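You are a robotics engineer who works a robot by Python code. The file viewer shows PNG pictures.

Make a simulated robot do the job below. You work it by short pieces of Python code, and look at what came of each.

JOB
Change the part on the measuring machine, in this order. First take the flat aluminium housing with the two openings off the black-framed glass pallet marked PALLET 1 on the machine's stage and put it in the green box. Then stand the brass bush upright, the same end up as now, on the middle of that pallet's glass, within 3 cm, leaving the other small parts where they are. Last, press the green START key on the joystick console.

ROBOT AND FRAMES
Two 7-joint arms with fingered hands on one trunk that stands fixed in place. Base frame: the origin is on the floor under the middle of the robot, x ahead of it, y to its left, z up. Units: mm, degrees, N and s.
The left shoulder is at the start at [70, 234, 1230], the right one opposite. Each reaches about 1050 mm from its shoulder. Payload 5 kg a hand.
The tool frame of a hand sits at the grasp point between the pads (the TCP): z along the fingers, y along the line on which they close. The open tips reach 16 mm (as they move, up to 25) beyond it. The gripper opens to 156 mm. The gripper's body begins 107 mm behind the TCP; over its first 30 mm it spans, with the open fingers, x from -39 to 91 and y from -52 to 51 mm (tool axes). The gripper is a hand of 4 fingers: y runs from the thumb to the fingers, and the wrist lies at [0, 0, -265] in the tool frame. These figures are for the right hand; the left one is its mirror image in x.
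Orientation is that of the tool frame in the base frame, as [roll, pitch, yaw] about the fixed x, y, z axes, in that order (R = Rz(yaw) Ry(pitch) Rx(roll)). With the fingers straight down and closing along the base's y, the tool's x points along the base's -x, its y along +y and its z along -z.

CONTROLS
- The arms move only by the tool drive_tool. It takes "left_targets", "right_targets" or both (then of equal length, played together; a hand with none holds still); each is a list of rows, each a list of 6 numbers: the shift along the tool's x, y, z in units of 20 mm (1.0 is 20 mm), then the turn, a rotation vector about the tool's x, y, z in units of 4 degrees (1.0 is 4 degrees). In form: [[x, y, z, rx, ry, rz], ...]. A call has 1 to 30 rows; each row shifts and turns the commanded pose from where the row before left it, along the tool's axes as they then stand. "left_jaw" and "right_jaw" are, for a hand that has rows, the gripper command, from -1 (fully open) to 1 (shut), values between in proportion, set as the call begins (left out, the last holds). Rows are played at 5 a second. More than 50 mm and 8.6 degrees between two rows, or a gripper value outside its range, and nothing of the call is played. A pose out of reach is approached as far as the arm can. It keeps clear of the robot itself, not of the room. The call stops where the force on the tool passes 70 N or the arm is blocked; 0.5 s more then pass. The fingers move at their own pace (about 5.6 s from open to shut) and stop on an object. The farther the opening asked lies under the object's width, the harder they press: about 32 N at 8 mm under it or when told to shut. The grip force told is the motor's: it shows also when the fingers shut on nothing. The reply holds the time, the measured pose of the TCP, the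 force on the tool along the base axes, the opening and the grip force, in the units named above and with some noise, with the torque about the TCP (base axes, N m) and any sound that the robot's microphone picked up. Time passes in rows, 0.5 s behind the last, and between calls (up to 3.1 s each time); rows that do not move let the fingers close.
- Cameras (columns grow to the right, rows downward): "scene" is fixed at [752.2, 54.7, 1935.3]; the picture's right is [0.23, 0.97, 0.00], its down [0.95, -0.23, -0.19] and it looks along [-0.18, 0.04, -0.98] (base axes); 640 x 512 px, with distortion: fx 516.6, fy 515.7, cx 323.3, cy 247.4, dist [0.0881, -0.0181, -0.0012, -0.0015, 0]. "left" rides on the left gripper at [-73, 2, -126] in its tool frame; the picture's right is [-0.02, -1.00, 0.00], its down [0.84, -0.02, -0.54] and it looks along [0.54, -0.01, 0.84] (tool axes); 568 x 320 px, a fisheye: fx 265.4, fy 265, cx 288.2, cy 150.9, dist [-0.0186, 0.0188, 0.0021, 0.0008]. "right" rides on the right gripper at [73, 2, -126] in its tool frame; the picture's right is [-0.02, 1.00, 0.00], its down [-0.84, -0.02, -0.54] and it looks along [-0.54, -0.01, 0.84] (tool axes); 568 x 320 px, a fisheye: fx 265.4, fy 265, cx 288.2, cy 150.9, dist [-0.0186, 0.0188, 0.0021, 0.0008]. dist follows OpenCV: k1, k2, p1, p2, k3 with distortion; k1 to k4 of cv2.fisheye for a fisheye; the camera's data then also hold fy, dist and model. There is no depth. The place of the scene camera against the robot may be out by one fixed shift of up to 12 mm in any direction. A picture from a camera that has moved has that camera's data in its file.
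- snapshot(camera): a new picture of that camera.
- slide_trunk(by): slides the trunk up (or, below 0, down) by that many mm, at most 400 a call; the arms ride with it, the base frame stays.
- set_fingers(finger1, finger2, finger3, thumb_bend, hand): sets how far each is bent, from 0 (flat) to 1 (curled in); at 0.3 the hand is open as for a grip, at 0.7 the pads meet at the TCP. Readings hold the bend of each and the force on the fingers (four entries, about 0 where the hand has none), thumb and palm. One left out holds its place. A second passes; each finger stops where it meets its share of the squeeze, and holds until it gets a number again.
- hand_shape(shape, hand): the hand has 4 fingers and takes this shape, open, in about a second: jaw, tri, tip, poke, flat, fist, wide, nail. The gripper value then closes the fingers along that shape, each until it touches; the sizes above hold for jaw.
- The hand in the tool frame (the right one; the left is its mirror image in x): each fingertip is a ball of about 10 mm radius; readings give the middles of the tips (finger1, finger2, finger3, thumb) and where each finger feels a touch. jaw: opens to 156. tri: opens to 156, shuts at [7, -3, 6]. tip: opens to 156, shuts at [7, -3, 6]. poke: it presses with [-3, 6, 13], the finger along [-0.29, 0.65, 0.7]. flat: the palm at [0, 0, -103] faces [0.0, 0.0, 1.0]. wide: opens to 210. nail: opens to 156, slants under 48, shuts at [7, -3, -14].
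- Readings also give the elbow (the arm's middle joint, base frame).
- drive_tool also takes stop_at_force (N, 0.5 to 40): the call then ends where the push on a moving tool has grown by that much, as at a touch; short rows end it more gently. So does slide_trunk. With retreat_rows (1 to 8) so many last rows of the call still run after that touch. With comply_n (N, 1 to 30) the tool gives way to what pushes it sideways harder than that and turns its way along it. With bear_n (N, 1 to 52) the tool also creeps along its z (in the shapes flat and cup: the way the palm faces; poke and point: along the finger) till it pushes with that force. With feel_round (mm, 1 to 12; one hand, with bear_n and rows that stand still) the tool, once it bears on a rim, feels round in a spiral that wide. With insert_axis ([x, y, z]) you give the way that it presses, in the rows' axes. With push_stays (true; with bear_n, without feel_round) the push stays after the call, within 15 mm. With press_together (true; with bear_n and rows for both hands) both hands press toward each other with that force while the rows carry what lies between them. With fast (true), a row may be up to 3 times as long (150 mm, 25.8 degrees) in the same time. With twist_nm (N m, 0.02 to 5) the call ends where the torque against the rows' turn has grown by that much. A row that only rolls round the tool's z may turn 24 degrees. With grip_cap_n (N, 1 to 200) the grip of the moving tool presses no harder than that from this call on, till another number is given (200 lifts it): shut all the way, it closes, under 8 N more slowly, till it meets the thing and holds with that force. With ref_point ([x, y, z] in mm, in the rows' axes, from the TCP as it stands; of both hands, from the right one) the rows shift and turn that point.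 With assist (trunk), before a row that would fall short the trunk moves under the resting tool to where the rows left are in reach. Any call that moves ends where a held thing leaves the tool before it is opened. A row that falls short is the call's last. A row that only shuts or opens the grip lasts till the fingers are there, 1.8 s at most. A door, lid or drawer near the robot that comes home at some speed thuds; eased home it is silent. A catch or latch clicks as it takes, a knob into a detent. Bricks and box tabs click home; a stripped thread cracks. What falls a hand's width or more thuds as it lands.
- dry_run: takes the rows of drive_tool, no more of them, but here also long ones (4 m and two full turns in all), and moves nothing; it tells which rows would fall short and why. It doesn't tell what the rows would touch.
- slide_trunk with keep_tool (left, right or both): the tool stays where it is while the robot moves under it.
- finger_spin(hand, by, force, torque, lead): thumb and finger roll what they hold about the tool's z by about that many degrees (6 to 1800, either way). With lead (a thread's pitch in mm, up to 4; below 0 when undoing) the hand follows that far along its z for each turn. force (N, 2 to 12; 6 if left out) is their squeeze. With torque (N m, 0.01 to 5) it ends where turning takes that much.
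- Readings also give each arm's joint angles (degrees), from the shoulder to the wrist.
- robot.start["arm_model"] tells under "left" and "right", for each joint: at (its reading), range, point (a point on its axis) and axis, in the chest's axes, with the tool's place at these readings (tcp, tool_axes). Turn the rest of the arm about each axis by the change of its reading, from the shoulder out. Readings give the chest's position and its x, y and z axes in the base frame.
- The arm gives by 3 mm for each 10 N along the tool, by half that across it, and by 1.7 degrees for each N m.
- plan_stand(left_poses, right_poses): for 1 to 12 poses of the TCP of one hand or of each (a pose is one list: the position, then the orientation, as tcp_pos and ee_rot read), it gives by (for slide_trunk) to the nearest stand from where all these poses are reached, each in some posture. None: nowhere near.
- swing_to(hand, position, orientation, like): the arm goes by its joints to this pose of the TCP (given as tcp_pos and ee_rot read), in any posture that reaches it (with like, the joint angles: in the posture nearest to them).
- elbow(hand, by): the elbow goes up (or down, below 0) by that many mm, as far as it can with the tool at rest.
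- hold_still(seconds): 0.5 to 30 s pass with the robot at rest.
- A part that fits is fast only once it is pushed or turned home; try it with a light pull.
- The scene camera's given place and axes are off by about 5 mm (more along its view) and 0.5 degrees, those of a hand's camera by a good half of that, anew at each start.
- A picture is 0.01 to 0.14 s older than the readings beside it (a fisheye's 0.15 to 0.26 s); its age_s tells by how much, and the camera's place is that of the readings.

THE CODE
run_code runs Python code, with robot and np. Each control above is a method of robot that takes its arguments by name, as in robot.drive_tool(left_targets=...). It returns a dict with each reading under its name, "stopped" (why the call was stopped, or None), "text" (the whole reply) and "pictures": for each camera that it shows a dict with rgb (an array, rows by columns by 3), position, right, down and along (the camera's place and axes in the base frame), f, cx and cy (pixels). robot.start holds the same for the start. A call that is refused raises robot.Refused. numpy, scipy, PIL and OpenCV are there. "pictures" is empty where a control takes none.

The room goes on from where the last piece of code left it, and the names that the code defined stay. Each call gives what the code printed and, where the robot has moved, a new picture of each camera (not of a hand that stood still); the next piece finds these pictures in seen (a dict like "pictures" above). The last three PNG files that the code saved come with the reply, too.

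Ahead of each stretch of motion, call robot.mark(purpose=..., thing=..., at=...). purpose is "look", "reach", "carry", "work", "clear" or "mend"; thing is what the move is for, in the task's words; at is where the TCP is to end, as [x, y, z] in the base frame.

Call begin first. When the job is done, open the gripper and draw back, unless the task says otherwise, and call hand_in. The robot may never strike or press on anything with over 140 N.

Request:
begin()

```text
The code runs in /workdir/runs/start0.
time_s: 0.0
left_tcp_pos: [486.5, 381.7, 1236.3]
left_ee_rot: [179.9, 0.0, -179.9]
left_wrist_force: [0.0, -1.3, -0.4]
left_torque: [-0.01, 0.01, -0.01]
left_finger_gap: 156.0
left_grasp_force: 0.0
left_shape: jaw
left_bend: [0.3, 0.3, 0.3, 0.3]
left_finger forces: [0.0, 0.0, 0.0, 0.0, 0.1, 0.1]
left_fingertips: [[-21.5, 87.9, 6.5], [22.2, 87.8, 5.3], [21.2, -87.8, 5.8], [-21.6, -88.2, 6.1]]
left_joint angles: [2.0, 121.7, 13.5, 99.4, -55.9, 98.2, -74.7]
left_elbow: [93.6, 527.9, 1421.6]
right_tcp_pos: [521.9, -115.3, 1187.1]
right_ee_rot: [-179.9, 0.0, 180.0]
right_wrist_force: [-0.3, 0.5, 0.3]
right_torque: [0.0, 0.02, 0.0]
right_finger_gap: 155.7
right_grasp_force: 0.0
right_shape: jaw
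right_bend: [0.3, 0.3, 0.3, 0.3]
right_finger forces: [0.0, 0.0, 0.1, 0.2, 0.0, 0.1]
right_fingertips: [[22.0, 87.3, 5.7], [-21.2, 86.8, 6.3], [-21.6, -87.0, 6.0], [22.1, -86.4, 5.8]]
right_joint angles: [93.8, 45.0, -62.6, 117.1, 107.4, -115.2, -13.4]
right_elbow: [337.8, -463.4, 1261.2]
trunk travel left (down, up): [-616.0, 324.0]
chest position: [-0.2, -0.3, 1229.9]
chest axes: [[1.0, 0.0, -0.0001], [0.0, 1.0, -0.0001], [0.0001, 0.0001, 1.0]]
at 0 s; pictures: scene, right, left
```

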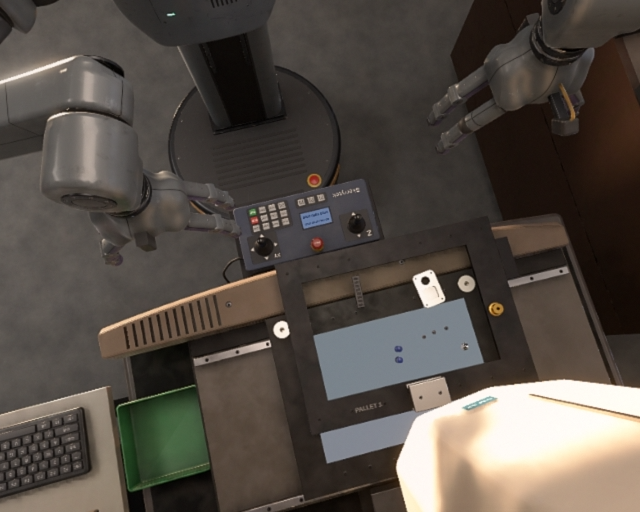

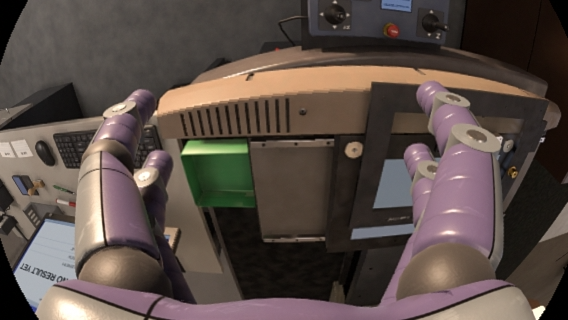

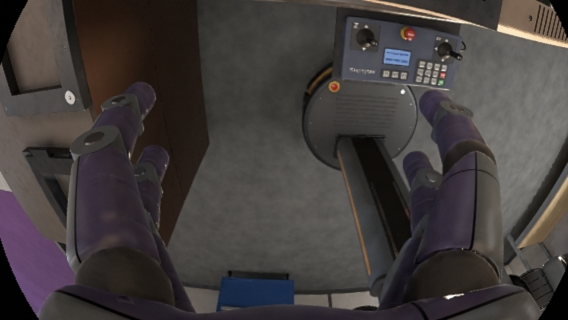

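```python
import numpy as np, cv2
from PIL import Image
S=robot.start
print(S.keys())
for k,p in S['pictures'].items():
    print(k,{a:(b if a!='rgb' else b.shape) for a,b in p.items()})
print(S['arm_model'])
def save(img,name,box=None,s=3):
    if box is not None:
        img=img[box[1]:box[3],box[0]:box[2]]
    Image.fromarray(cv2.resize(img,None,fx=s,fy=s,interpolation=cv2.INTER_CUBIC)).save(name)
sc=S['pictures']['scene']['rgb']
save(sc,'a.png',None,2)
save(sc,'b.png',(260,200,580,500),4)
save(sc,'c.png',(220,160,400,290),7)
```

```text
dict_keys(['stopped', 'text', 'time_s', 'left_tcp_pos', 'left_ee_rot', 'left_wrist_force', 'left_torque', 'left_finger_gap', 'left_grasp_force', 'left_shape', 'left_bend', 'left_finger forces', 'left_fingertips', 'left_joint angles', 'left_elbow', 'right_tcp_pos', 'right_ee_rot', 'right_wrist_force', 'right_torque', 'right_finger_gap', 'right_grasp_force', 'right_shape', 'right_bend', 'right_finger forces', 'right_fingertips', 'right_joint angles', 'right_elbow', 'trunk travel left (down, up)', 'chest position', 'chest axes', 'pictures', 'arm_model'])
scene {'position': array([ 752.2,   54.7, 1935.3]), 'right': array([0.2343, 0.9722, 0.    ]), 'down': array([ 0.9548, -0.2302, -0.1878]), 'along': array([-0.1826,  0.044 , -0.9822]), 'f': 516.6, 'cx': 323.3, 'cy': 247.4, 'fy': 515.7, 'dist': array([ 0.0881, -0.0181, -0.0012, -0.0015,  0.    ]), 'model': 'radial', 'age_s': 0.106, 'rgb': (512, 640, 3)}
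right {'position': array([ 447.3, -115.4, 1311.9]), 'right': array([ 2.340e-02,  9.997e-01, -8.000e-04]), 'down': array([ 0.8385, -0.0192,  0.5445]), 'along': array([ 0.5443, -0.0134, -0.8388]), 'f': 265.4, 'cx': 288.2, 'cy': 150.9, 'fy': 265.0, 'dist': array([-0.0186,  0.0188,  0.0021,  0.0008]), 'model': 'fisheye', 'age_s': 0.194, 'rgb': (320, 568, 3)}
left {'position': array([ 559.6,  382.3, 1361.3]), 'right': array([ 0.0242, -0.9997,  0.    ]), 'down': array([-0.8389, -0.0203,  0.5439]), 'along': array([-0.5438, -0.0132, -0.8391]), 'f': 265.4, 'cx': 288.2, 'cy': 150.9, 'fy': 265.0, 'dist': array([-0.0186,  0.0188,  0.0021,  0.0008]), 'model': 'fisheye', 'age_s': 0.182, 'rgb': (320, 568, 3)}
{'left': {'at': [1.99, 121.66, 13.47, 99.39, -55.89, 98.21, -74.72], 'range': [[-66.0, 170.0], [-23.0, 147.0], [-147.0, 147.0], [2.0, 144.0], [-164.0, 164.0], [-115.0, 115.0], [-172.0, 172.0]], 'point': [[69.8, 156.9, 0.1], [69.8, 233.5, 0.1], [67.9, 323.2, 55.4], [95.1, 528.5, 192.1], [228.8, 520.3, 229.7], [485.5, 380.3, 270.9], [485.5, 380.3, 215.9]], 'axis': [[0.0, -1.0, -0.0001], [0.9994, 0.0, 0.0349], [0.0183, -0.8511, -0.5247], [0.2617, 0.5106, -0.819], [-0.955, 0.2596, -0.1434], [0.2622, 0.965, 0.0007], [-0.0008, -0.0005, 1.0]], 'slides': [False, False, False, False, False, False, False], 'tcp': [485.7, 380.4, 6.3], 'tool_axes': [[-1.0, -0.0014, -0.0008], [-0.0014, 1.0, 0.0005], [0.0008, 0.0005, -1.0]]}, 'right': {'at': [93.83, 44.97, -62.57, 117.06, 107.36, -115.17, -13.38], 'range': [[-66.0, 170.0], [-23.0, 147.0], [-147.0, 147.0], [2.0, 144.0], [-164.0, 164.0], [-115.0, 115.0], [-172.0, 172.0]], 'point': [[69.8, -157.1, 0.1], [69.8, -233.7, 0.1], [144.3, -308.2, 5.0], [337.4, -461.4, 33.1], [395.2, -353.6, 99.5], [521.2, -116.2, 221.7], [521.2, -116.2, 166.7]], 'axis':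 [[0.0, -1.0, -0.0001], [0.0669, 0.0001, -0.9978], [0.7059, -0.7067, 0.0472], [-0.3841, -0.326, 0.8638], [0.2087, 0.8807, 0.4252], [0.973, -0.2308, 0.0003], [0.0002, -0.0001, -1.0]], 'slides': [False, False, False, False, False, False, False], 'tcp': [521.2, -116.2, -42.9], 'tool_axes': [[-1.0, -0.0007, -0.0002], [-0.0007, 1.0, -0.0001], [0.0002, -0.0001, -1.0]]}}
at 0 s; pictures: a.png, b.png, c.png
```

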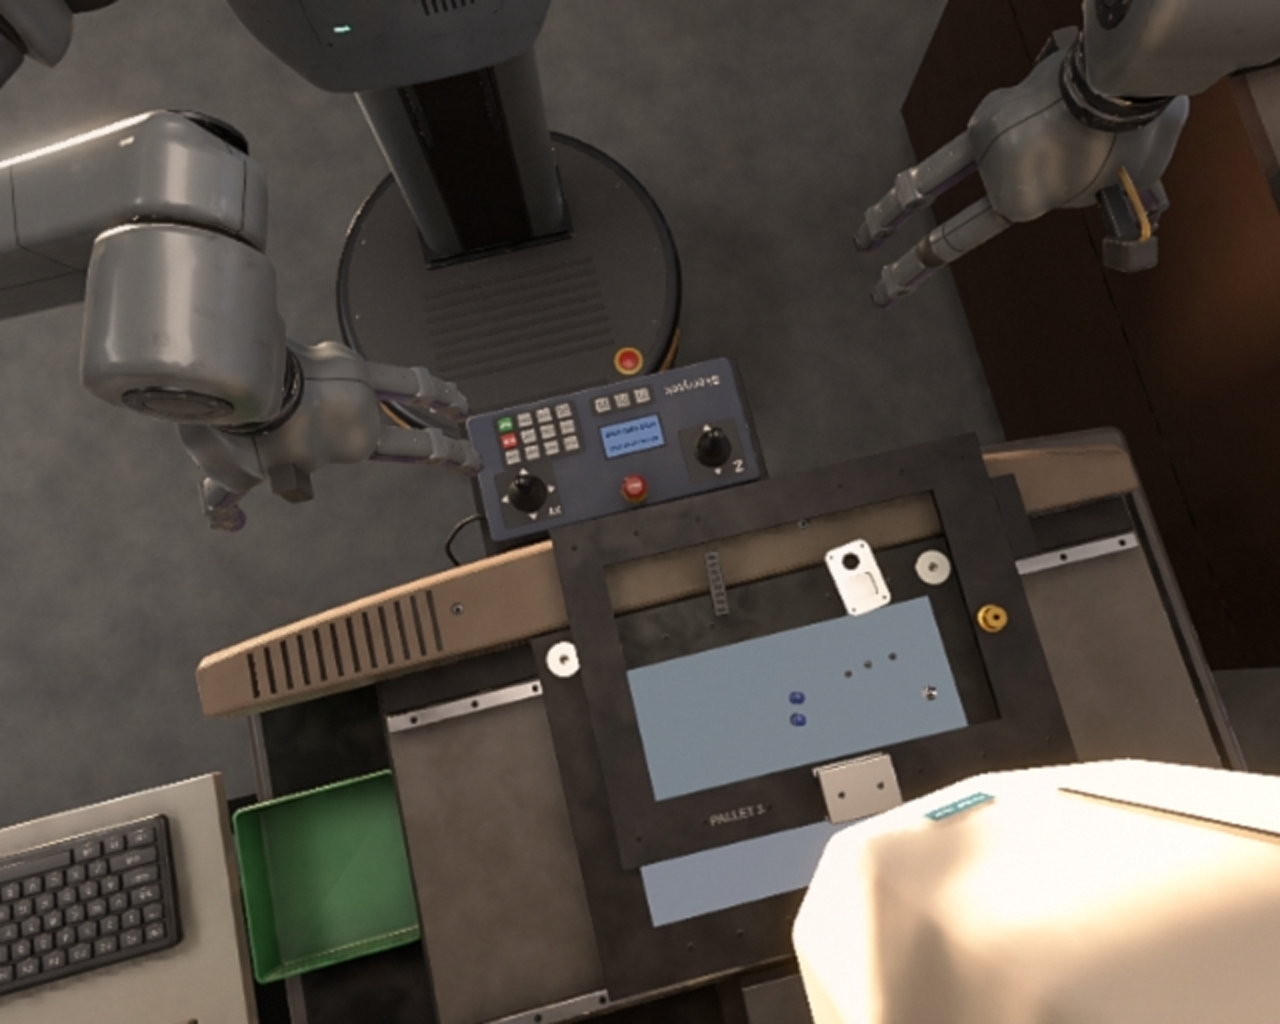

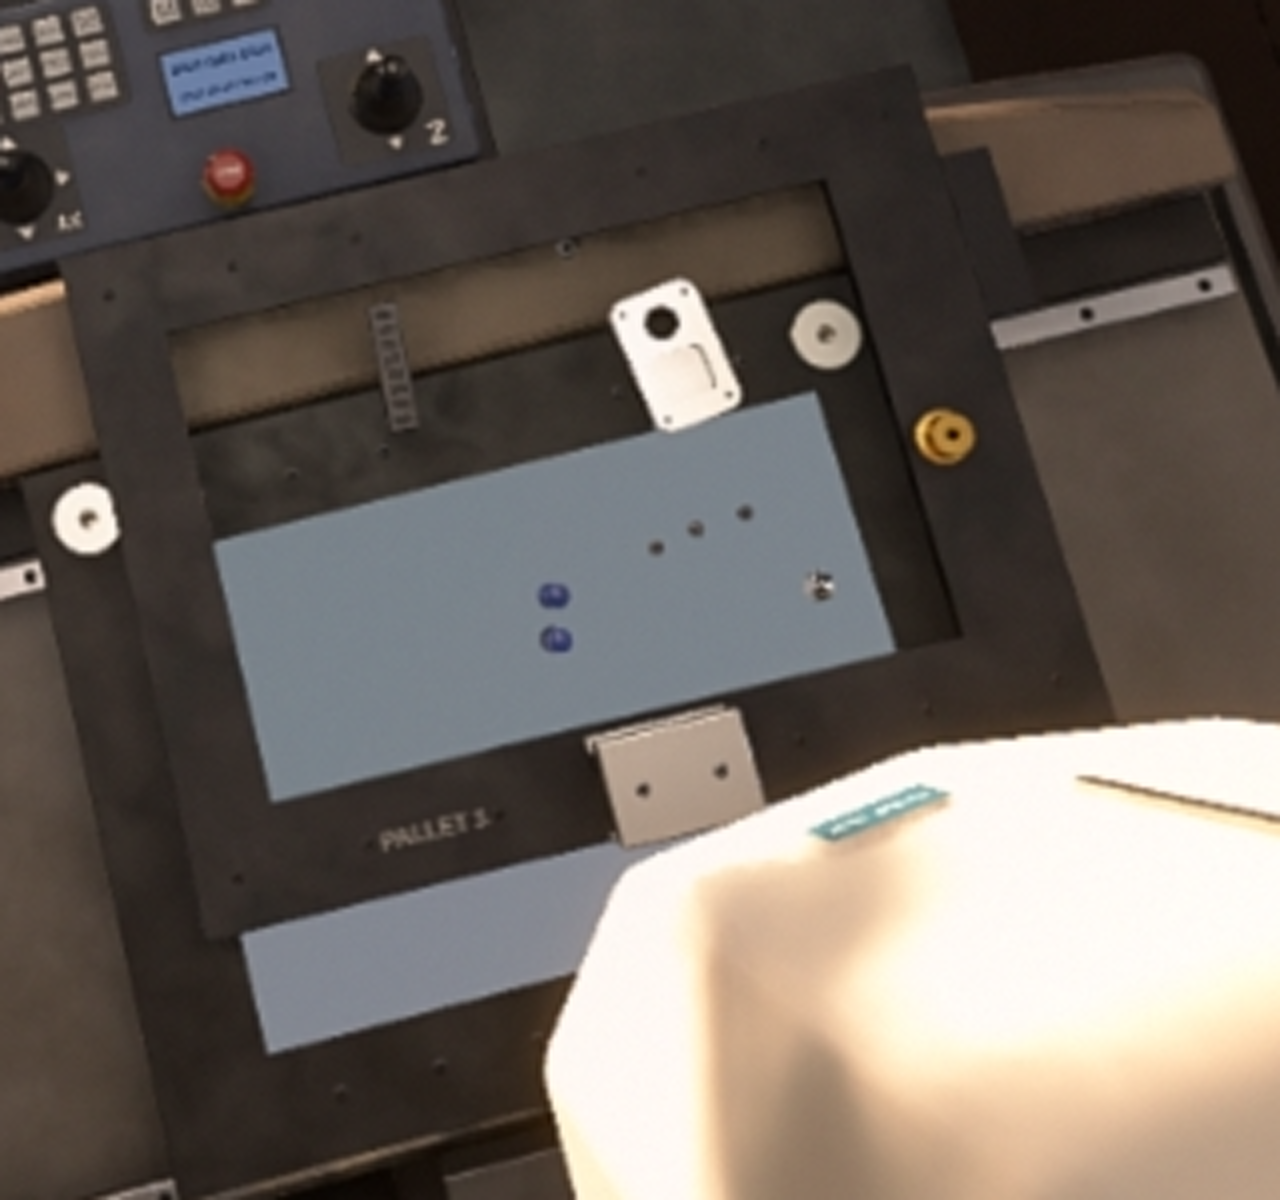

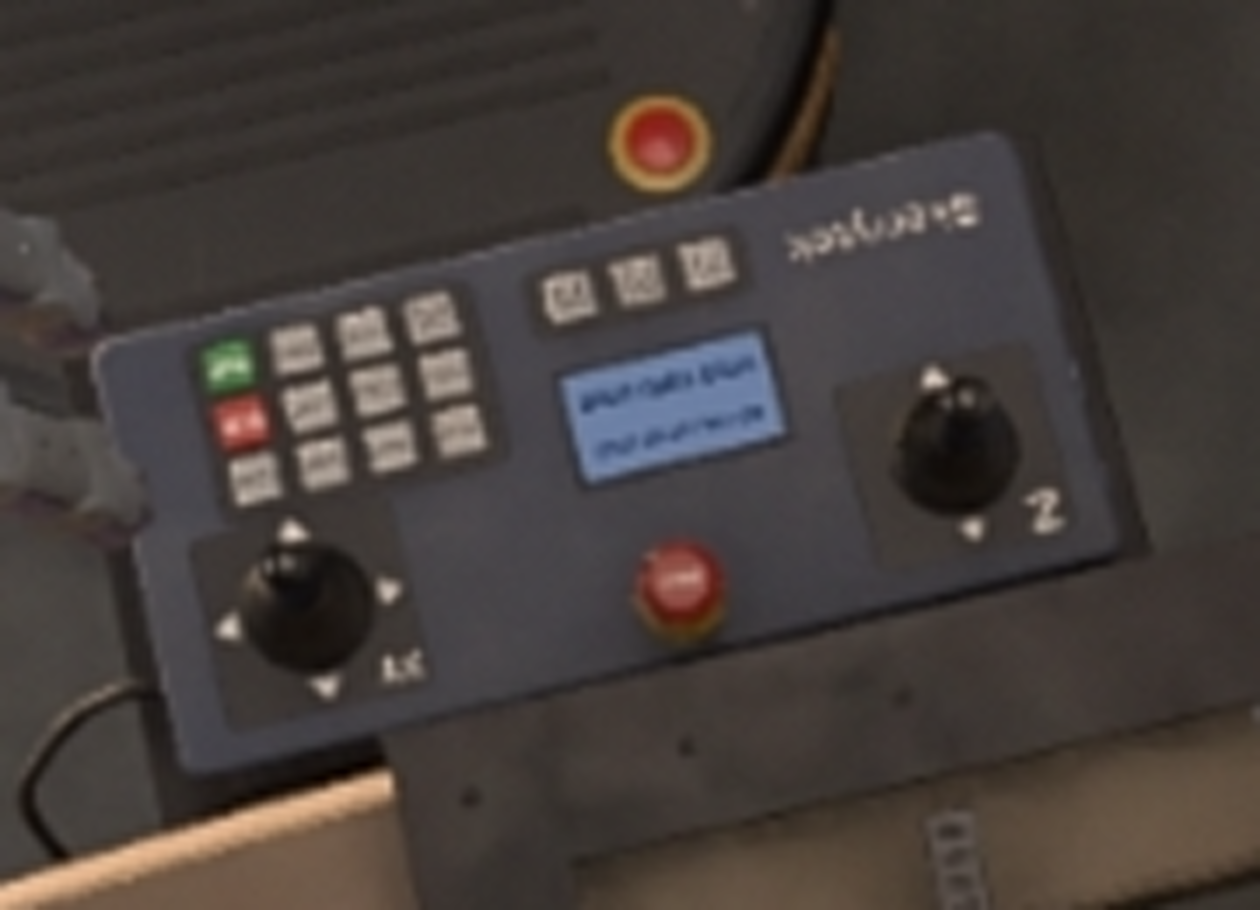

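```python
P0=S['pictures']
save(P0['right']['rgb'],'a.png',(284,0,568,260),5)
save(P0['right']['rgb'],'b.png',(100,40,384,300),5)
save(P0['left']['rgb'],'c.png',(300,0,520,130),6)
```

```text
at 0 s; pictures: a.png, b.png, c.png
```

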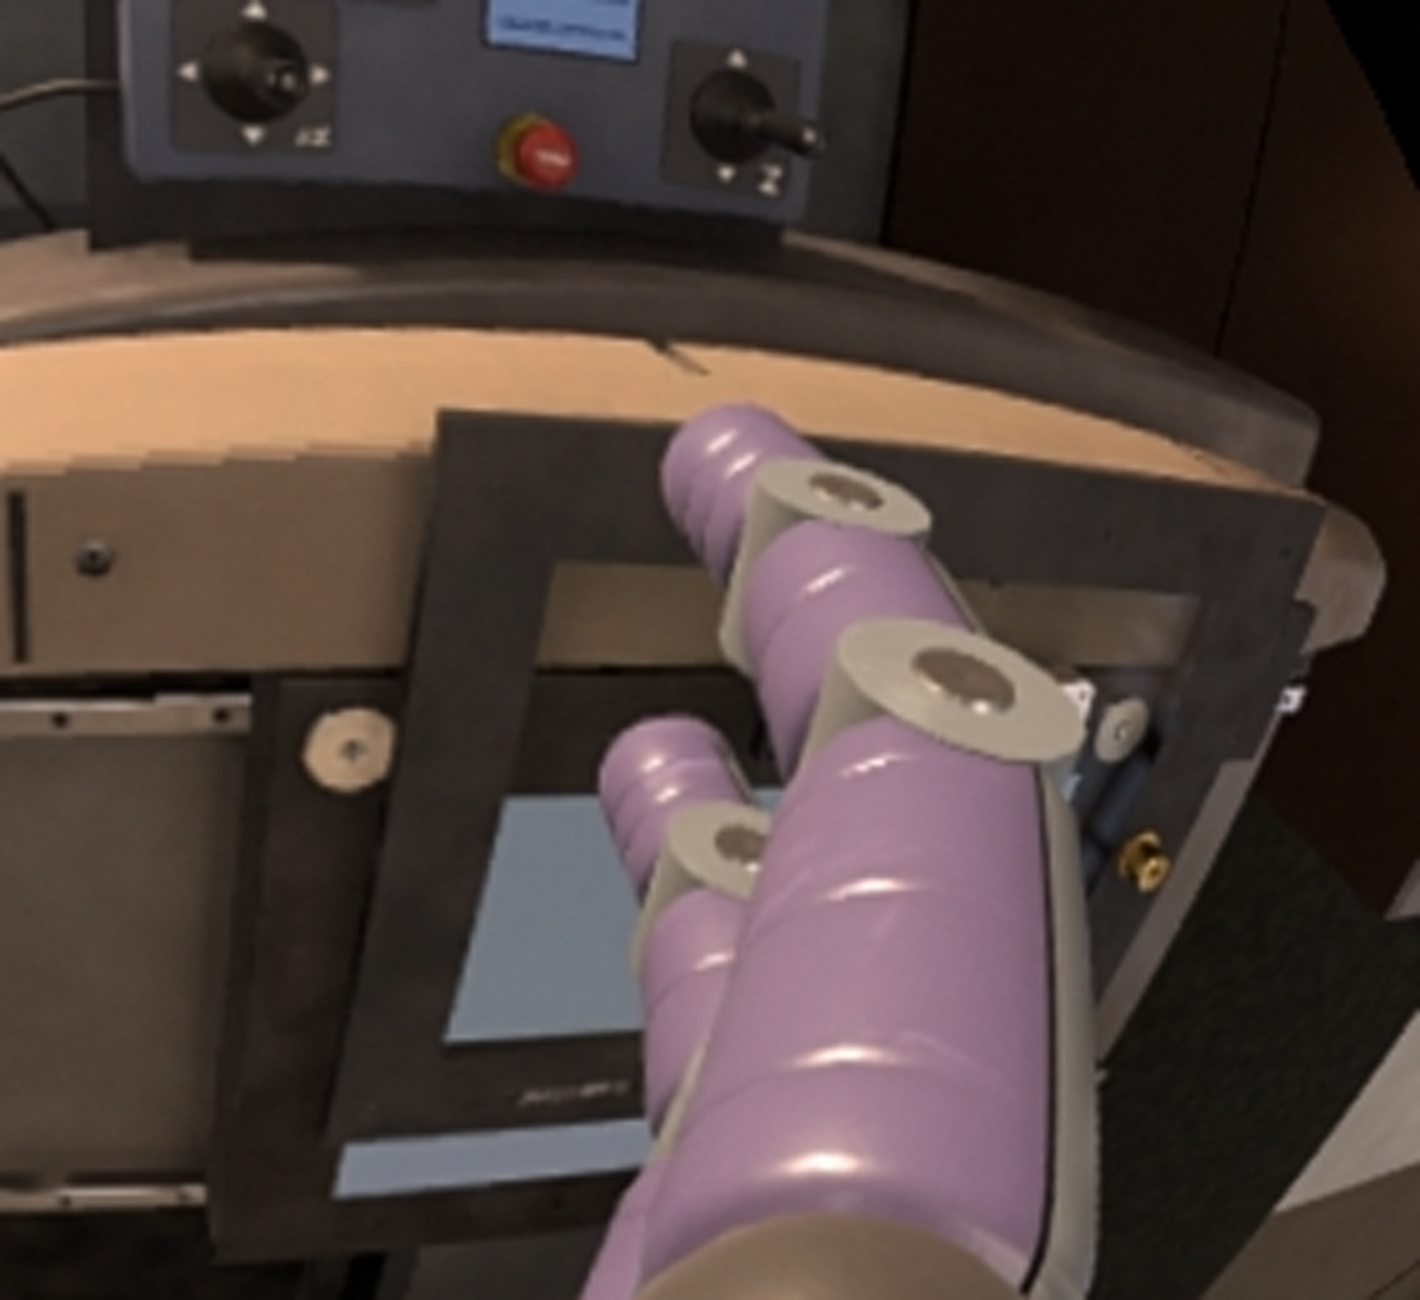

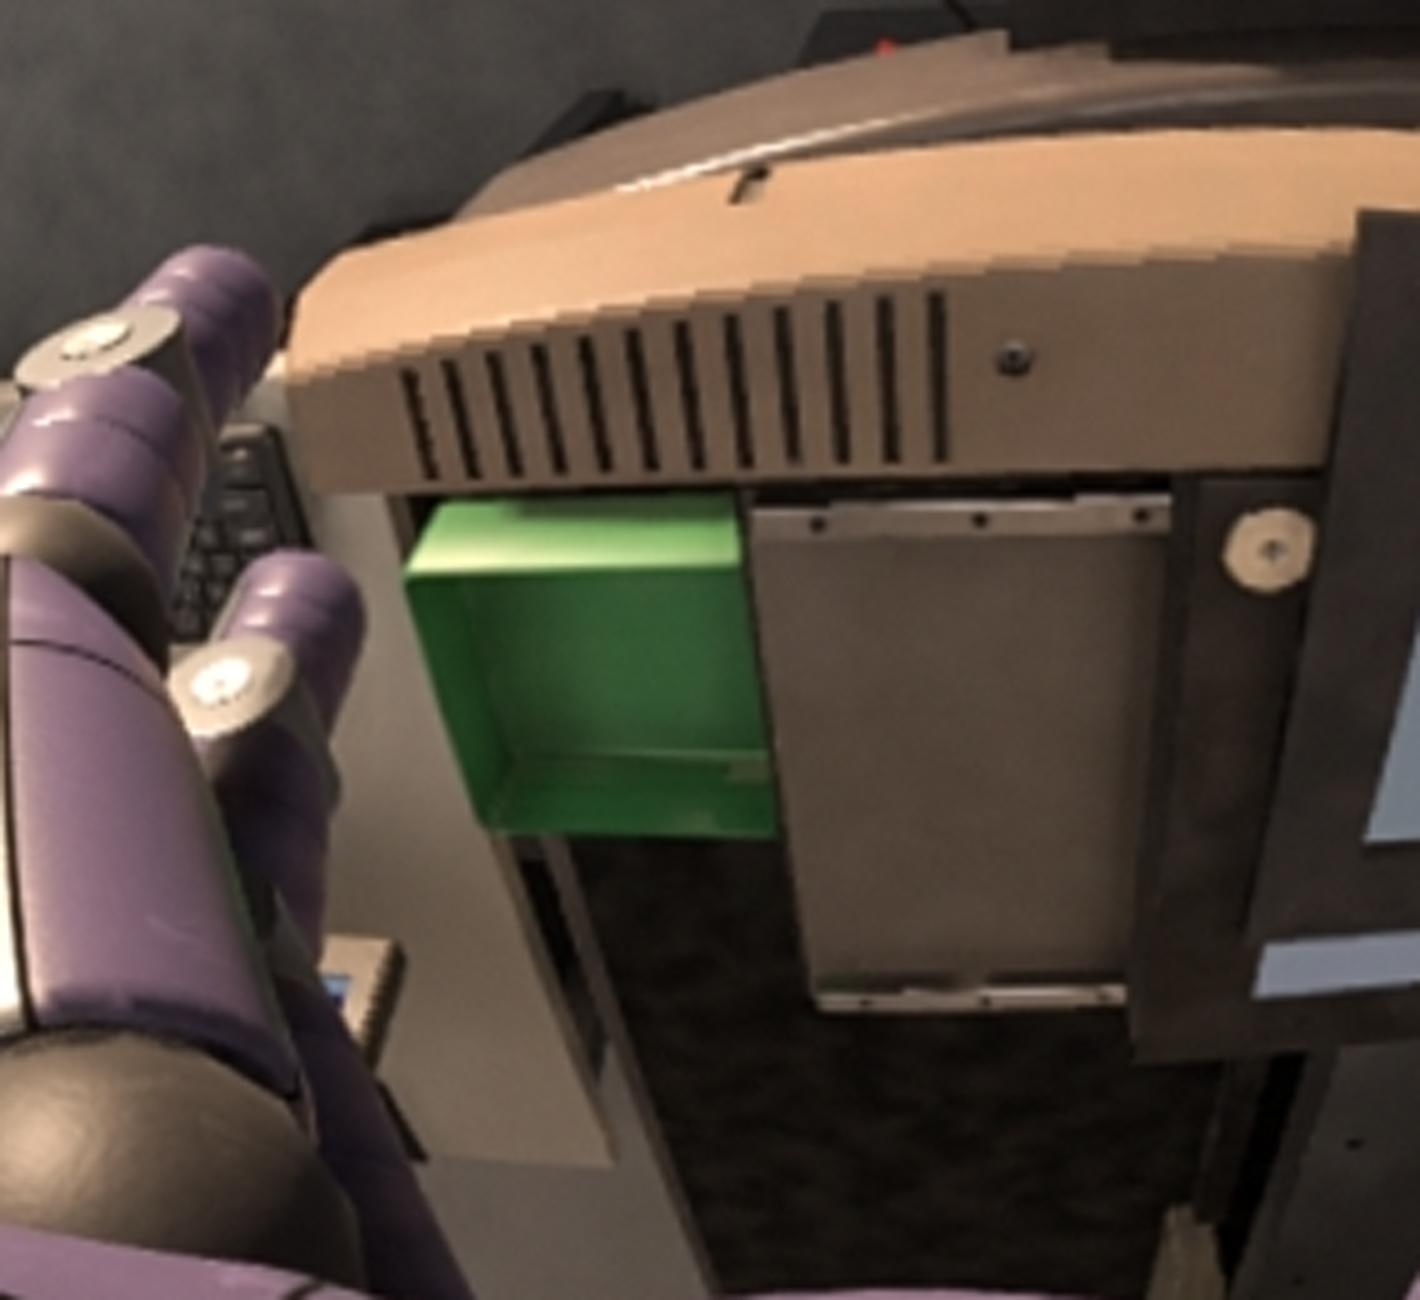

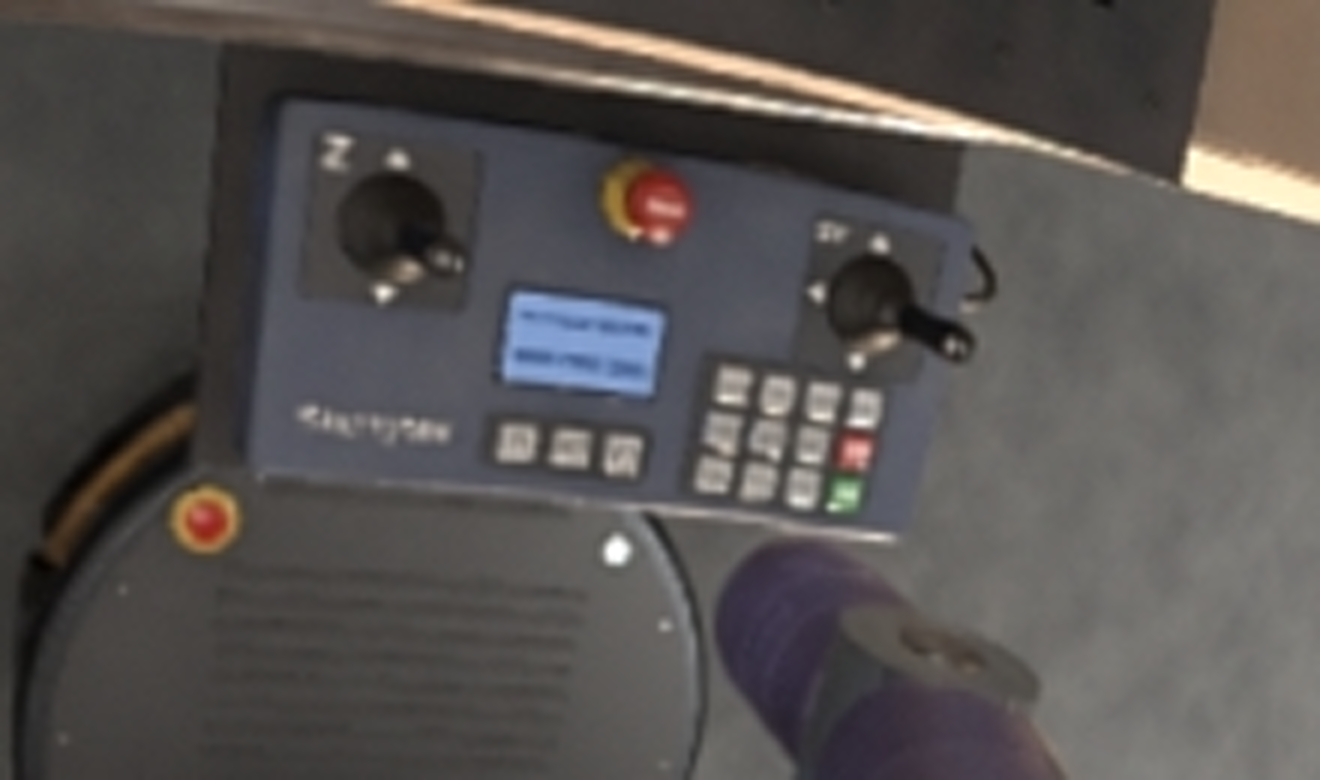

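```python
from scipy.spatial.transform import Rotation as Rot
def Kof(p): return np.array([[p['f'],0,p['cx']],[0,p['fy'],p['cy']],[0,0,1.]])
def Rc(p):
    M=np.array([p['right'],p['down'],p['along']]).T
    u,s,v=np.linalg.svd(M); return u@v
def ray(p,uv):
    pt=np.array(uv,float).reshape(1,1,2)
    if p['model']=='fisheye': n=cv2.fisheye.undistortPoints(pt,Kof(p),np.array(p['dist'],float).reshape(4,1))
    else: n=cv2.undistortPoints(pt,Kof(p),np.array(p['dist'],float))
    d=Rc(p)@np.array([n[0,0,0],n[0,0,1],1]); return np.array(p['position'],float),d/np.linalg.norm(d)
def proj(p,X):
    X=np.atleast_2d(np.array(X,float)); c=(X-p['position'])@Rc(p)
    if p['model']=='fisheye':
        r=np.hypot(c[:,0],c[:,1]); th=np.arctan2(r,c[:,2]); k=p['dist']
        td=th*(1+k[0]*th**2+k[1]*th**4+k[2]*th**6+k[3]*th**8)
        return np.stack([p['f']*td*c[:,0]/np.maximum(r,1e-9)+p['cx'],p['fy']*td*c[:,1]/np.maximum(r,1e-9)+p['cy']],1)
    return cv2.projectPoints(c,np.zeros(3),np.zeros(3),Kof(p),np.array(p['dist'],float))[0].reshape(-1,2)
def onz(p,uv,z):
    o,d=ray(p,uv); return o+d*(z-o[2])/d[2]
def tri(*obs):
    A=np.zeros((3,3));b=np.zeros(3);rs=[ray(p,uv) for p,uv in obs]
    for o,d in rs:
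        M=np.eye(3)-np.outer(d,d);A+=M;b+=M@o
    X=np.linalg.solve(A,b)
    return X.round(1),[round(float(np.linalg.norm(np.cross(X-o,d))),1) for o,d in rs]
def U(x,y,box,s): return (box[0]+(x+.5)/s-.5, box[1]+(y+.5)/s-.5)
sA=lambda x,y:(P0['scene'],U(x,y,(0,0),2))
sB=lambda x,y:(P0['scene'],U(x,y,(260,200),4))
sC=lambda x,y:(P0['scene'],U(x,y,(220,160),7))
rA=lambda x,y:(P0['right'],U(x,y,(284,0),5))
rB=lambda x,y:(P0['right'],U(x,y,(100,40),5))
lC=lambda x,y:(P0['left'],U(x,y,(300,0),6))
T={
'pallet near right corner':(sB(60,262),rA(440,410),lC(1183,187)),
'pallet near left corner':(sB(910,65),rA(1325,505)),
'pallet far right corner':(sB(207,938),rA(328,1143)),
'glass near right':(sB(167,332),rA(555,563)),
'glass near left':(sB(826,180),rA(1200,597)),
'white disc':(sB(88,518),rA(352,750)),
'white disc2':(sB(826,334),rA(1124,732)),
'bush top':(sB(952,434),rA(1155,868)),
'blue corner':(sB(215,543),rA(505,797)),
'blue far':(sB(268,1053),rA(335,1196)),
'screw':(sA(457,608),rA(94,557)),
'box near right':(sA(234,812),rB(408,577)),
'box far right':(sA(258,982),rB(484,830)),
'box floor far right':(sA(278,962),rB(515,757)),
'plate hole':(sA(414,720),rB(818,523)),
'plate hole2':(sA(475,704),rB(980,519)),
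'plate hole far':(sA(538,1017),rB(985,1000)),
'cover corner':(sA(205,715),rB(308,492)),
'estop':(sC(680,580),rA(548,156),lC(662,204)),
'start':(sC(228,366),lC(845,494)),
'stop':(sC(241,423),lC(855,451)),
'key3':(sC(255,479),lC(864,407)),
'key far':(sC(460,428),lC(734,385)),
'key near':(sC(432,315),lC(714,475)),
'lcd corner':(sC(786,437),rA(634,60),lC(513,292)),
'lcd corner2':(sC(586,485),rA(487,44),lC(665,309)),
'joyXY top':(sC(288,568),rA(285,78),lC(958,345)),
'joyZ top':(sC(962,397),rA(808,138),lC(450,260)),
'arrow':(sC(326,688),rA(254,135),lC(880,243)),
'arrow2':(sC(292,530),rA(255,10),lC(856,360)),
}
for k,v in T.items(): print(k,*tri(*v))
```

```text
pallet near right corner [5.706e+02 7.000e-01 9.481e+02] [10.0, 7.0, 5.1]
pallet near left corner [575.3 429.2 946.7] [7.9, 7.9]
pallet far right corner [896.7   2.6 940. ] [5.6, 5.6]
glass near right [620.9  46.9 941.4] [6.5, 6.5]
glass near left [623.6 374.6 938. ] [3.9, 3.9]
white disc [699.4 -10.6 927.4] [5.6, 5.6]
white disc2 [693.8 355.7 936.8] [7.3, 7.3]
bush top [753.3 392.  960.6] [7.7, 7.7]
blue corner [723.1  48.5 928. ] [8.9, 8.9]
blue far [953.1  16.9 926.6] [4.8, 4.8]
screw [ 627.4 -101.6  919.4] [5.1, 5.1]
box near right [ 766.7 -375.1  828.6] [2.3, 2.3]
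box far right [ 928.4 -374.5  831.2] [1.9, 1.9]
box floor far right [ 923.6 -371.3  777.3] [3.9, 3.9]
plate hole [ 721.8 -175.3  864.2] [3.5, 3.5]
plate hole2 [ 720.4 -111.8  866.9] [4.5, 4.5]
plate hole far [1015.  -110.1  873.1] [3.5, 3.5]
cover corner [ 670.8 -358.3  914.7] [1.3, 1.3]
estop [511.   98.3 767.3] [9.6, 7.6, 3.0]
start [396.9 -37.  734.7] [7.7, 7.7]
stop [417.7 -37.1 734.5] [7.5, 7.5]
key3 [438.4 -36.8 734.4] [7.1, 7.1]
key far [438.6  34.9 736.8] [6.4, 6.4]
key near [396.4  34.8 734.7] [6.8, 6.8]
lcd corner [464.6 146.4 742.5] [11.3, 7.4, 4.6]
lcd corner2 [465.5  76.6 741.3] [10.6, 7.4, 3.9]
joyXY top [484.1 -24.3 810.3] [11.7, 8.0, 5.2]
joyZ top [483.3 198.5 812.8] [9.3, 6.6, 3.0]
arrow [512.4 -24.5 739. ] [10.8, 7.1, 5.3]
arrow2 [457.3 -24.2 738.9] [10.1, 6.7, 4.4]
at 0 s; pictures: none, as the robot has not moved
```

```python
from scipy.optimize import least_squares
np.set_printoptions(suppress=True,precision=1,linewidth=150)
for k in P0: P0[k]['name']=k
def adj(p,c):
    q=dict(p); R=Rc(p); R2=R@Rot.from_rotvec(np.radians(c[3:])).as_matrix()
    q['position']=np.array(p['position'])+R@c[:3]; q['right'],q['down'],q['along']=R2.T
    return q
names=['scene','right','left']
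sig=np.array([8,8,10,.4,.4,.4]+[2,2,2.5,.25,.25,.25]*2)
def bundle(T,extra=None):
    keys=list(T); X0=np.array([tri(*T[k])[0] for k in keys])
    def f(v):
        C=dict(zip(names,v[:18].reshape(3,6))); X=v[18:].reshape(-1,3); r=[v[:18]/sig]
        for k,x in zip(keys,X):
            for p,uv in T[k]: r.append((proj(adj(p,C[p['name']]),x)[0]-uv)/0.5)
        if extra: r.append(extra(C,dict(zip(keys,X))))
        return np.concatenate(r)
    s=least_squares(f,np.r_[np.zeros(18),X0.ravel()],loss='soft_l1')
    C=dict(zip(names,s.x[:18].reshape(3,6))); X=dict(zip(keys,s.x[18:].reshape(-1,3)))
    for n in names: print(n,np.round(C[n],2).tolist())
    for k in keys: print(k,X[k],[round(float(np.linalg.norm(proj(adj(p,C[p['name']]),X[k])[0]-uv)),1) for p,uv in T[k]])
    return C,X
C,X=bundle(T)
```

```text
scene [-4.28, -9.36, -0.52, 0.28, 0.33, 0.18]
right [-0.19, 1.43, -0.83, -0.08, -0.12, 0.03]
left [-0.36, -0.4, 2.41, -0.05, -0.03, -0.19]
pallet near right corner [566.1   3.2 950.3] [0.6, 0.3, 0.3]
pallet near left corner [570.4 430.6 950.3] [0.0, 0.0]
pallet far right corner [883.4   1.8 952.1] [0.3, 0.5]
glass near right [613.2  46.1 954.3] [0.2, 0.1]
glass near left [618.8 374.9 944.9] [1.9, 1.9]
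white disc [689.1 -10.7 942.9] [0.1, 0.1]
white disc2 [687.8 354.8 942.6] [0.1, 0.1]
bush top [747.1 390.6 966. ] [0.2, 0.2]
blue corner [713.9  46.8 938.7] [0.9, 2.1]
blue far [939.1  16.  938.6] [0.0, 0.0]
screw [617.5 -98.8 941.3] [0.0, 0.0]
box near right [ 750.7 -361.5  856.5] [0.3, 0.4]
box far right [ 909.1 -363.5  853.7] [0.0, 0.1]
box floor far right [ 904.1 -360.9  802.4] [0.4, 1.0]
plate hole [ 708.4 -169.9  888.2] [0.2, 0.2]
plate hole2 [ 708.  -108.9  888.5] [0.2, 0.2]
plate hole far [ 997.8 -108.2  888.3] [0.1, 0.2]
cover corner [ 657.8 -343.1  941.5] [0.8, 1.2]
estop [506.9 101.2 770.4] [0.2, 0.1, 0.4]
start [391.8 -29.5 743.3] [0.1, 0.1]
stop [412.5 -29.5 743.3] [0.1, 0.1]
key3 [433.  -29.1 743.5] [0.0, 0.0]
key far [433.4  42.2 747.3] [0.2, 0.2]
key near [391.6  41.8 744.6] [0.2, 0.2]
lcd corner [460.8 149.2 745.3] [0.4, 0.1, 0.4]
lcd corner2 [461.6  79.6 744.1] [0.2, 0.1, 0.1]
joyXY top [479.8 -21.3 812.6] [0.9, 0.5, 0.3]
joyZ top [479.6 201.  815.5] [0.4, 0.1, 0.2]
arrow [508.3 -21.2 742.7] [0.2, 0.2, 0.4]
arrow2 [453.3 -21.  741.7] [0.3, 0.2, 0.1]
at 0 s; pictures: none, as the robot has not moved
```

```python
def snap(cam,n=1):
    ps=[robot.snapshot(camera=cam) for i in range(n)]
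    p=dict(ps[-1]['pictures'][cam]); p['rgb']=np.mean([q['pictures'][cam]['rgb'].astype(float) for q in ps],0).round().astype(np.uint8); p['name']=cam
    p['reading']={k:v for k,v in ps[-1].items() if k!='pictures'}
    return p
sc0=snap('scene',6); print(sc0['reading'])
def ortho(p,z,xr,yr,s,name,grid=20,gam=1.0):
    # picture: up = +x (away), left = +y
    xs=np.arange(xr[1],xr[0],-1/s); ys=np.arange(yr[1],yr[0],-1/s)
    XX,YY=np.meshgrid(xs,ys,indexing='ij')
    uv=proj(p,np.stack([XX.ravel(),YY.ravel(),np.full(XX.size,z)],1)).reshape(*XX.shape,2).astype(np.float32)
    im=cv2.remap(p['rgb'],uv[...,0],uv[...,1],cv2.INTER_CUBIC)
    im=(255*(im/255.)**gam).astype(np.uint8)
    ov=im.copy()
    for x in range(int(np.ceil(xr[0]/grid))*grid,int(xr[1]),grid):
        r=int(round((xr[1]-x)*s)); cv2.line(ov,(0,r),(im.shape[1],r),(0,255,255),1)
    for y in range(int(np.ceil(yr[0]/grid))*grid,int(yr[1]),grid):
        c=int(round((yr[1]-y)*s)); cv2.line(ov,(c,0),(c,im.shape[0]),(0,255,255),1)
    im=cv2.addWeighted(im,.8,ov,.2,0)
    for x in range(int(np.ceil(xr[0]/grid))*grid,int(xr[1]),grid):
        r=int(round((xr[1]-x)*s)); cv2.putText(im,str(x),(0,r+4),0,.4,(255,255,0),1)
    for y in range(int(np.ceil(yr[0]/grid))*grid,int(yr[1]),grid):
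        c=int(round((yr[1]-y)*s)); cv2.putText(im,str(y),(c-12,10),0,.4,(255,255,0),1)
    Image.fromarray(im).save(name)
scC=adj(sc0,C['scene'])
ortho(scC,950,(540,920),(-20,460),2.7,'a.png',gam=.7)
ortho(scC,955,(630,800),(240,430),6,'b.png',10,gam=1.3)
ortho(scC,855,(640,1020),(-460,-60),3,'c.png',gam=.7)
```

```text
{'stopped': None, 'text': 'taken', 'taken': ''}
at 0 s; pictures: a.png, b.png, c.png
```

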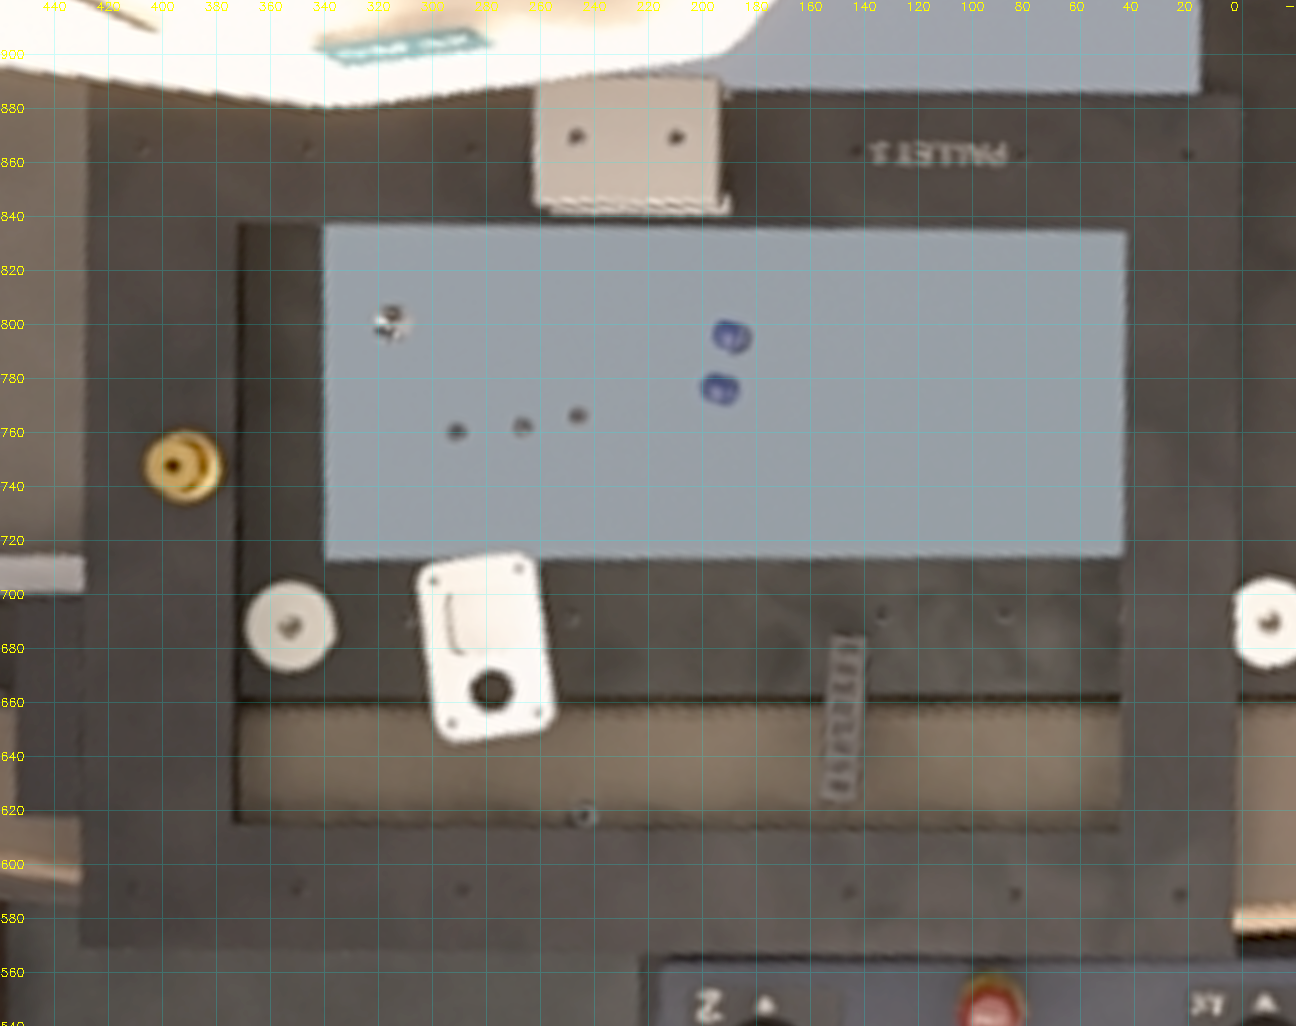

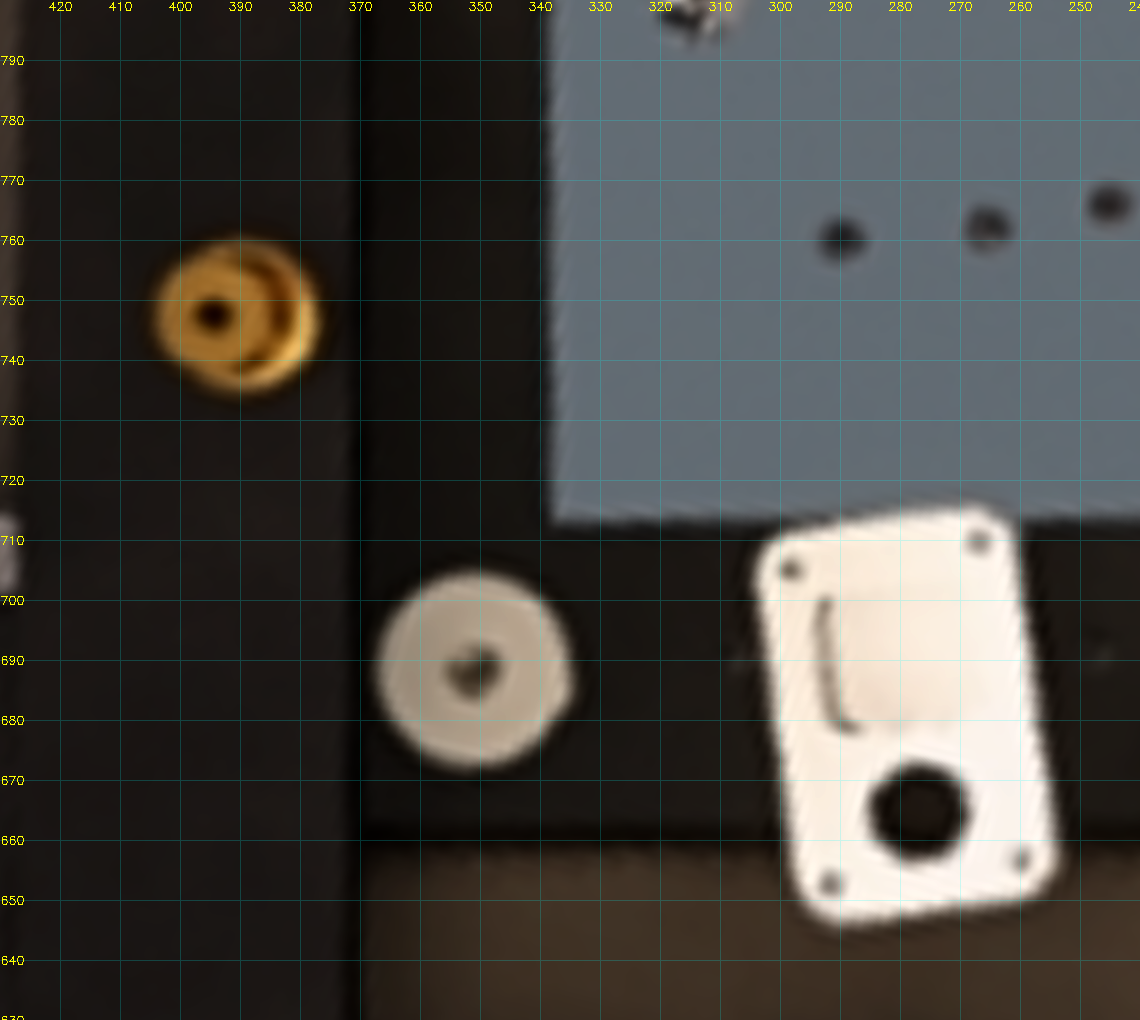

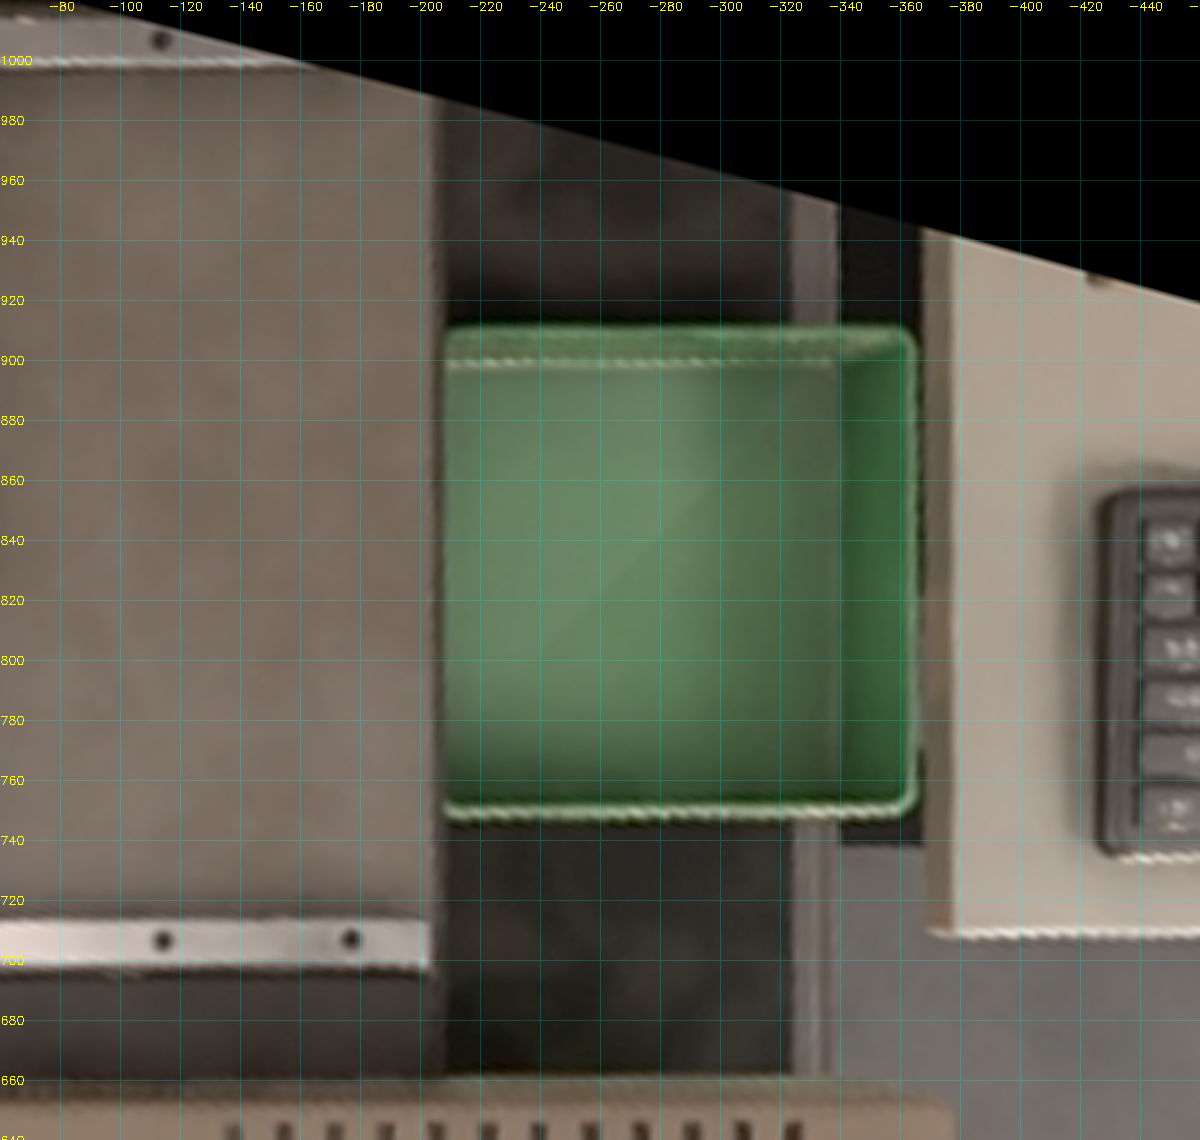

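```python
r0=snap('right',6); l0=snap('left',6)
g=lambda im,ga:(255*(im/255.)**ga).astype(np.uint8)
save(g(r0['rgb'],.6),'a.png',None,2.6)
save(g(sc0['rgb'],2.5),'b.png',(380,360,640,512),5)
save(g(sc0['rgb'],.5),'c.png',(400,255,520,330),11)
rC=adj(r0,C['right'])
for uv in [(540,310),(400,470),(415,420),(490,387),(565,380),(635,388),(480,403),(530,395)]:
    p=rC if uv==(540,310) else scC
    print(uv,[onz(p,uv,z) for z in ([1200,1150,1100] if p is rC else [1700,1600,1500,1400,1300,1200,1100])])
```

```text
(540, 310) [array([1113.2,  627.5, 1200. ]), array([1406.6,  955.2, 1150. ]), array([1699.9, 1282.9, 1100. ])]
(400, 470) [array([ 799.2,   73.7, 1700. ]), array([ 823.2,   82.5, 1600. ]), array([ 847.1,   91.4, 1500. ]), array([ 871.1,  100.2, 1400. ]), array([ 895.,  109., 1300.]), array([ 919. ,  117.9, 1200. ]), array([ 942.9,  126.7, 1100. ])]
(415, 420) [array([ 781.5,   85.5, 1700. ]), array([ 797.9,   99.3, 1600. ]), array([ 814.4,  113.1, 1500. ]), array([ 830.8,  127. , 1400. ]), array([ 847.3,  140.8, 1300. ]), array([ 863.8,  154.6, 1200. ]), array([ 880.2,  168.4, 1100. ])]
(490, 387) [array([ 775.8,  121.3, 1700. ]), array([ 789.8,  150.2, 1600. ]), array([ 803.9,  179.1, 1500. ]), array([ 818.,  208., 1400.]), array([ 832. ,  236.9, 1300. ]), array([ 846.1,  265.8, 1200. ]), array([ 860.2,  294.7, 1100. ])]
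(565, 380) [array([ 780.3,  153.8, 1700. ]), array([ 796.2,  196.4, 1600. ]), array([ 812.2,  239. , 1500. ]), array([ 828.1,  281.6, 1400. ]), array([ 844.1,  324.1, 1300. ]), array([ 860. ,  366.7, 1200. ]), array([ 876. ,  409.3, 1100. ])]
(635, 388) [array([ 790. ,  181.5, 1700. ]), array([ 810. ,  235.7, 1600. ]), array([ 830.1,  289.9, 1500. ]), array([ 850.1,  344.1, 1400. ]), array([ 870.2,  398.3, 1300. ]), array([ 890.2,  452.5, 1200. ]), array([ 910.3,  506.7, 1100. ])]
(480, 403) [array([ 781.2,  115. , 1700. ]), array([ 797.5,  141.3, 1600. ]), array([ 813.9,  167.5, 1500. ]), array([ 830.2,  193.8, 1400. ]), array([ 846.6,  220. , 1300. ]), array([ 862.9,  246.3, 1200. ]), array([ 879.3,  272.5, 1100. ])]
(530, 395) [array([ 782.9,  137.1, 1700. ]), array([ 799.9,  172.6, 1600. ]), array([ 817. ,  208.2, 1500. ]), array([ 834. ,  243.7, 1400. ]), array([ 851.1,  279.3, 1300. ]), array([ 868.2,  314.8, 1200. ]), array([ 885.2,  350.3, 1100. ])]
at 0 s; pictures: a.png, b.png, c.png
```

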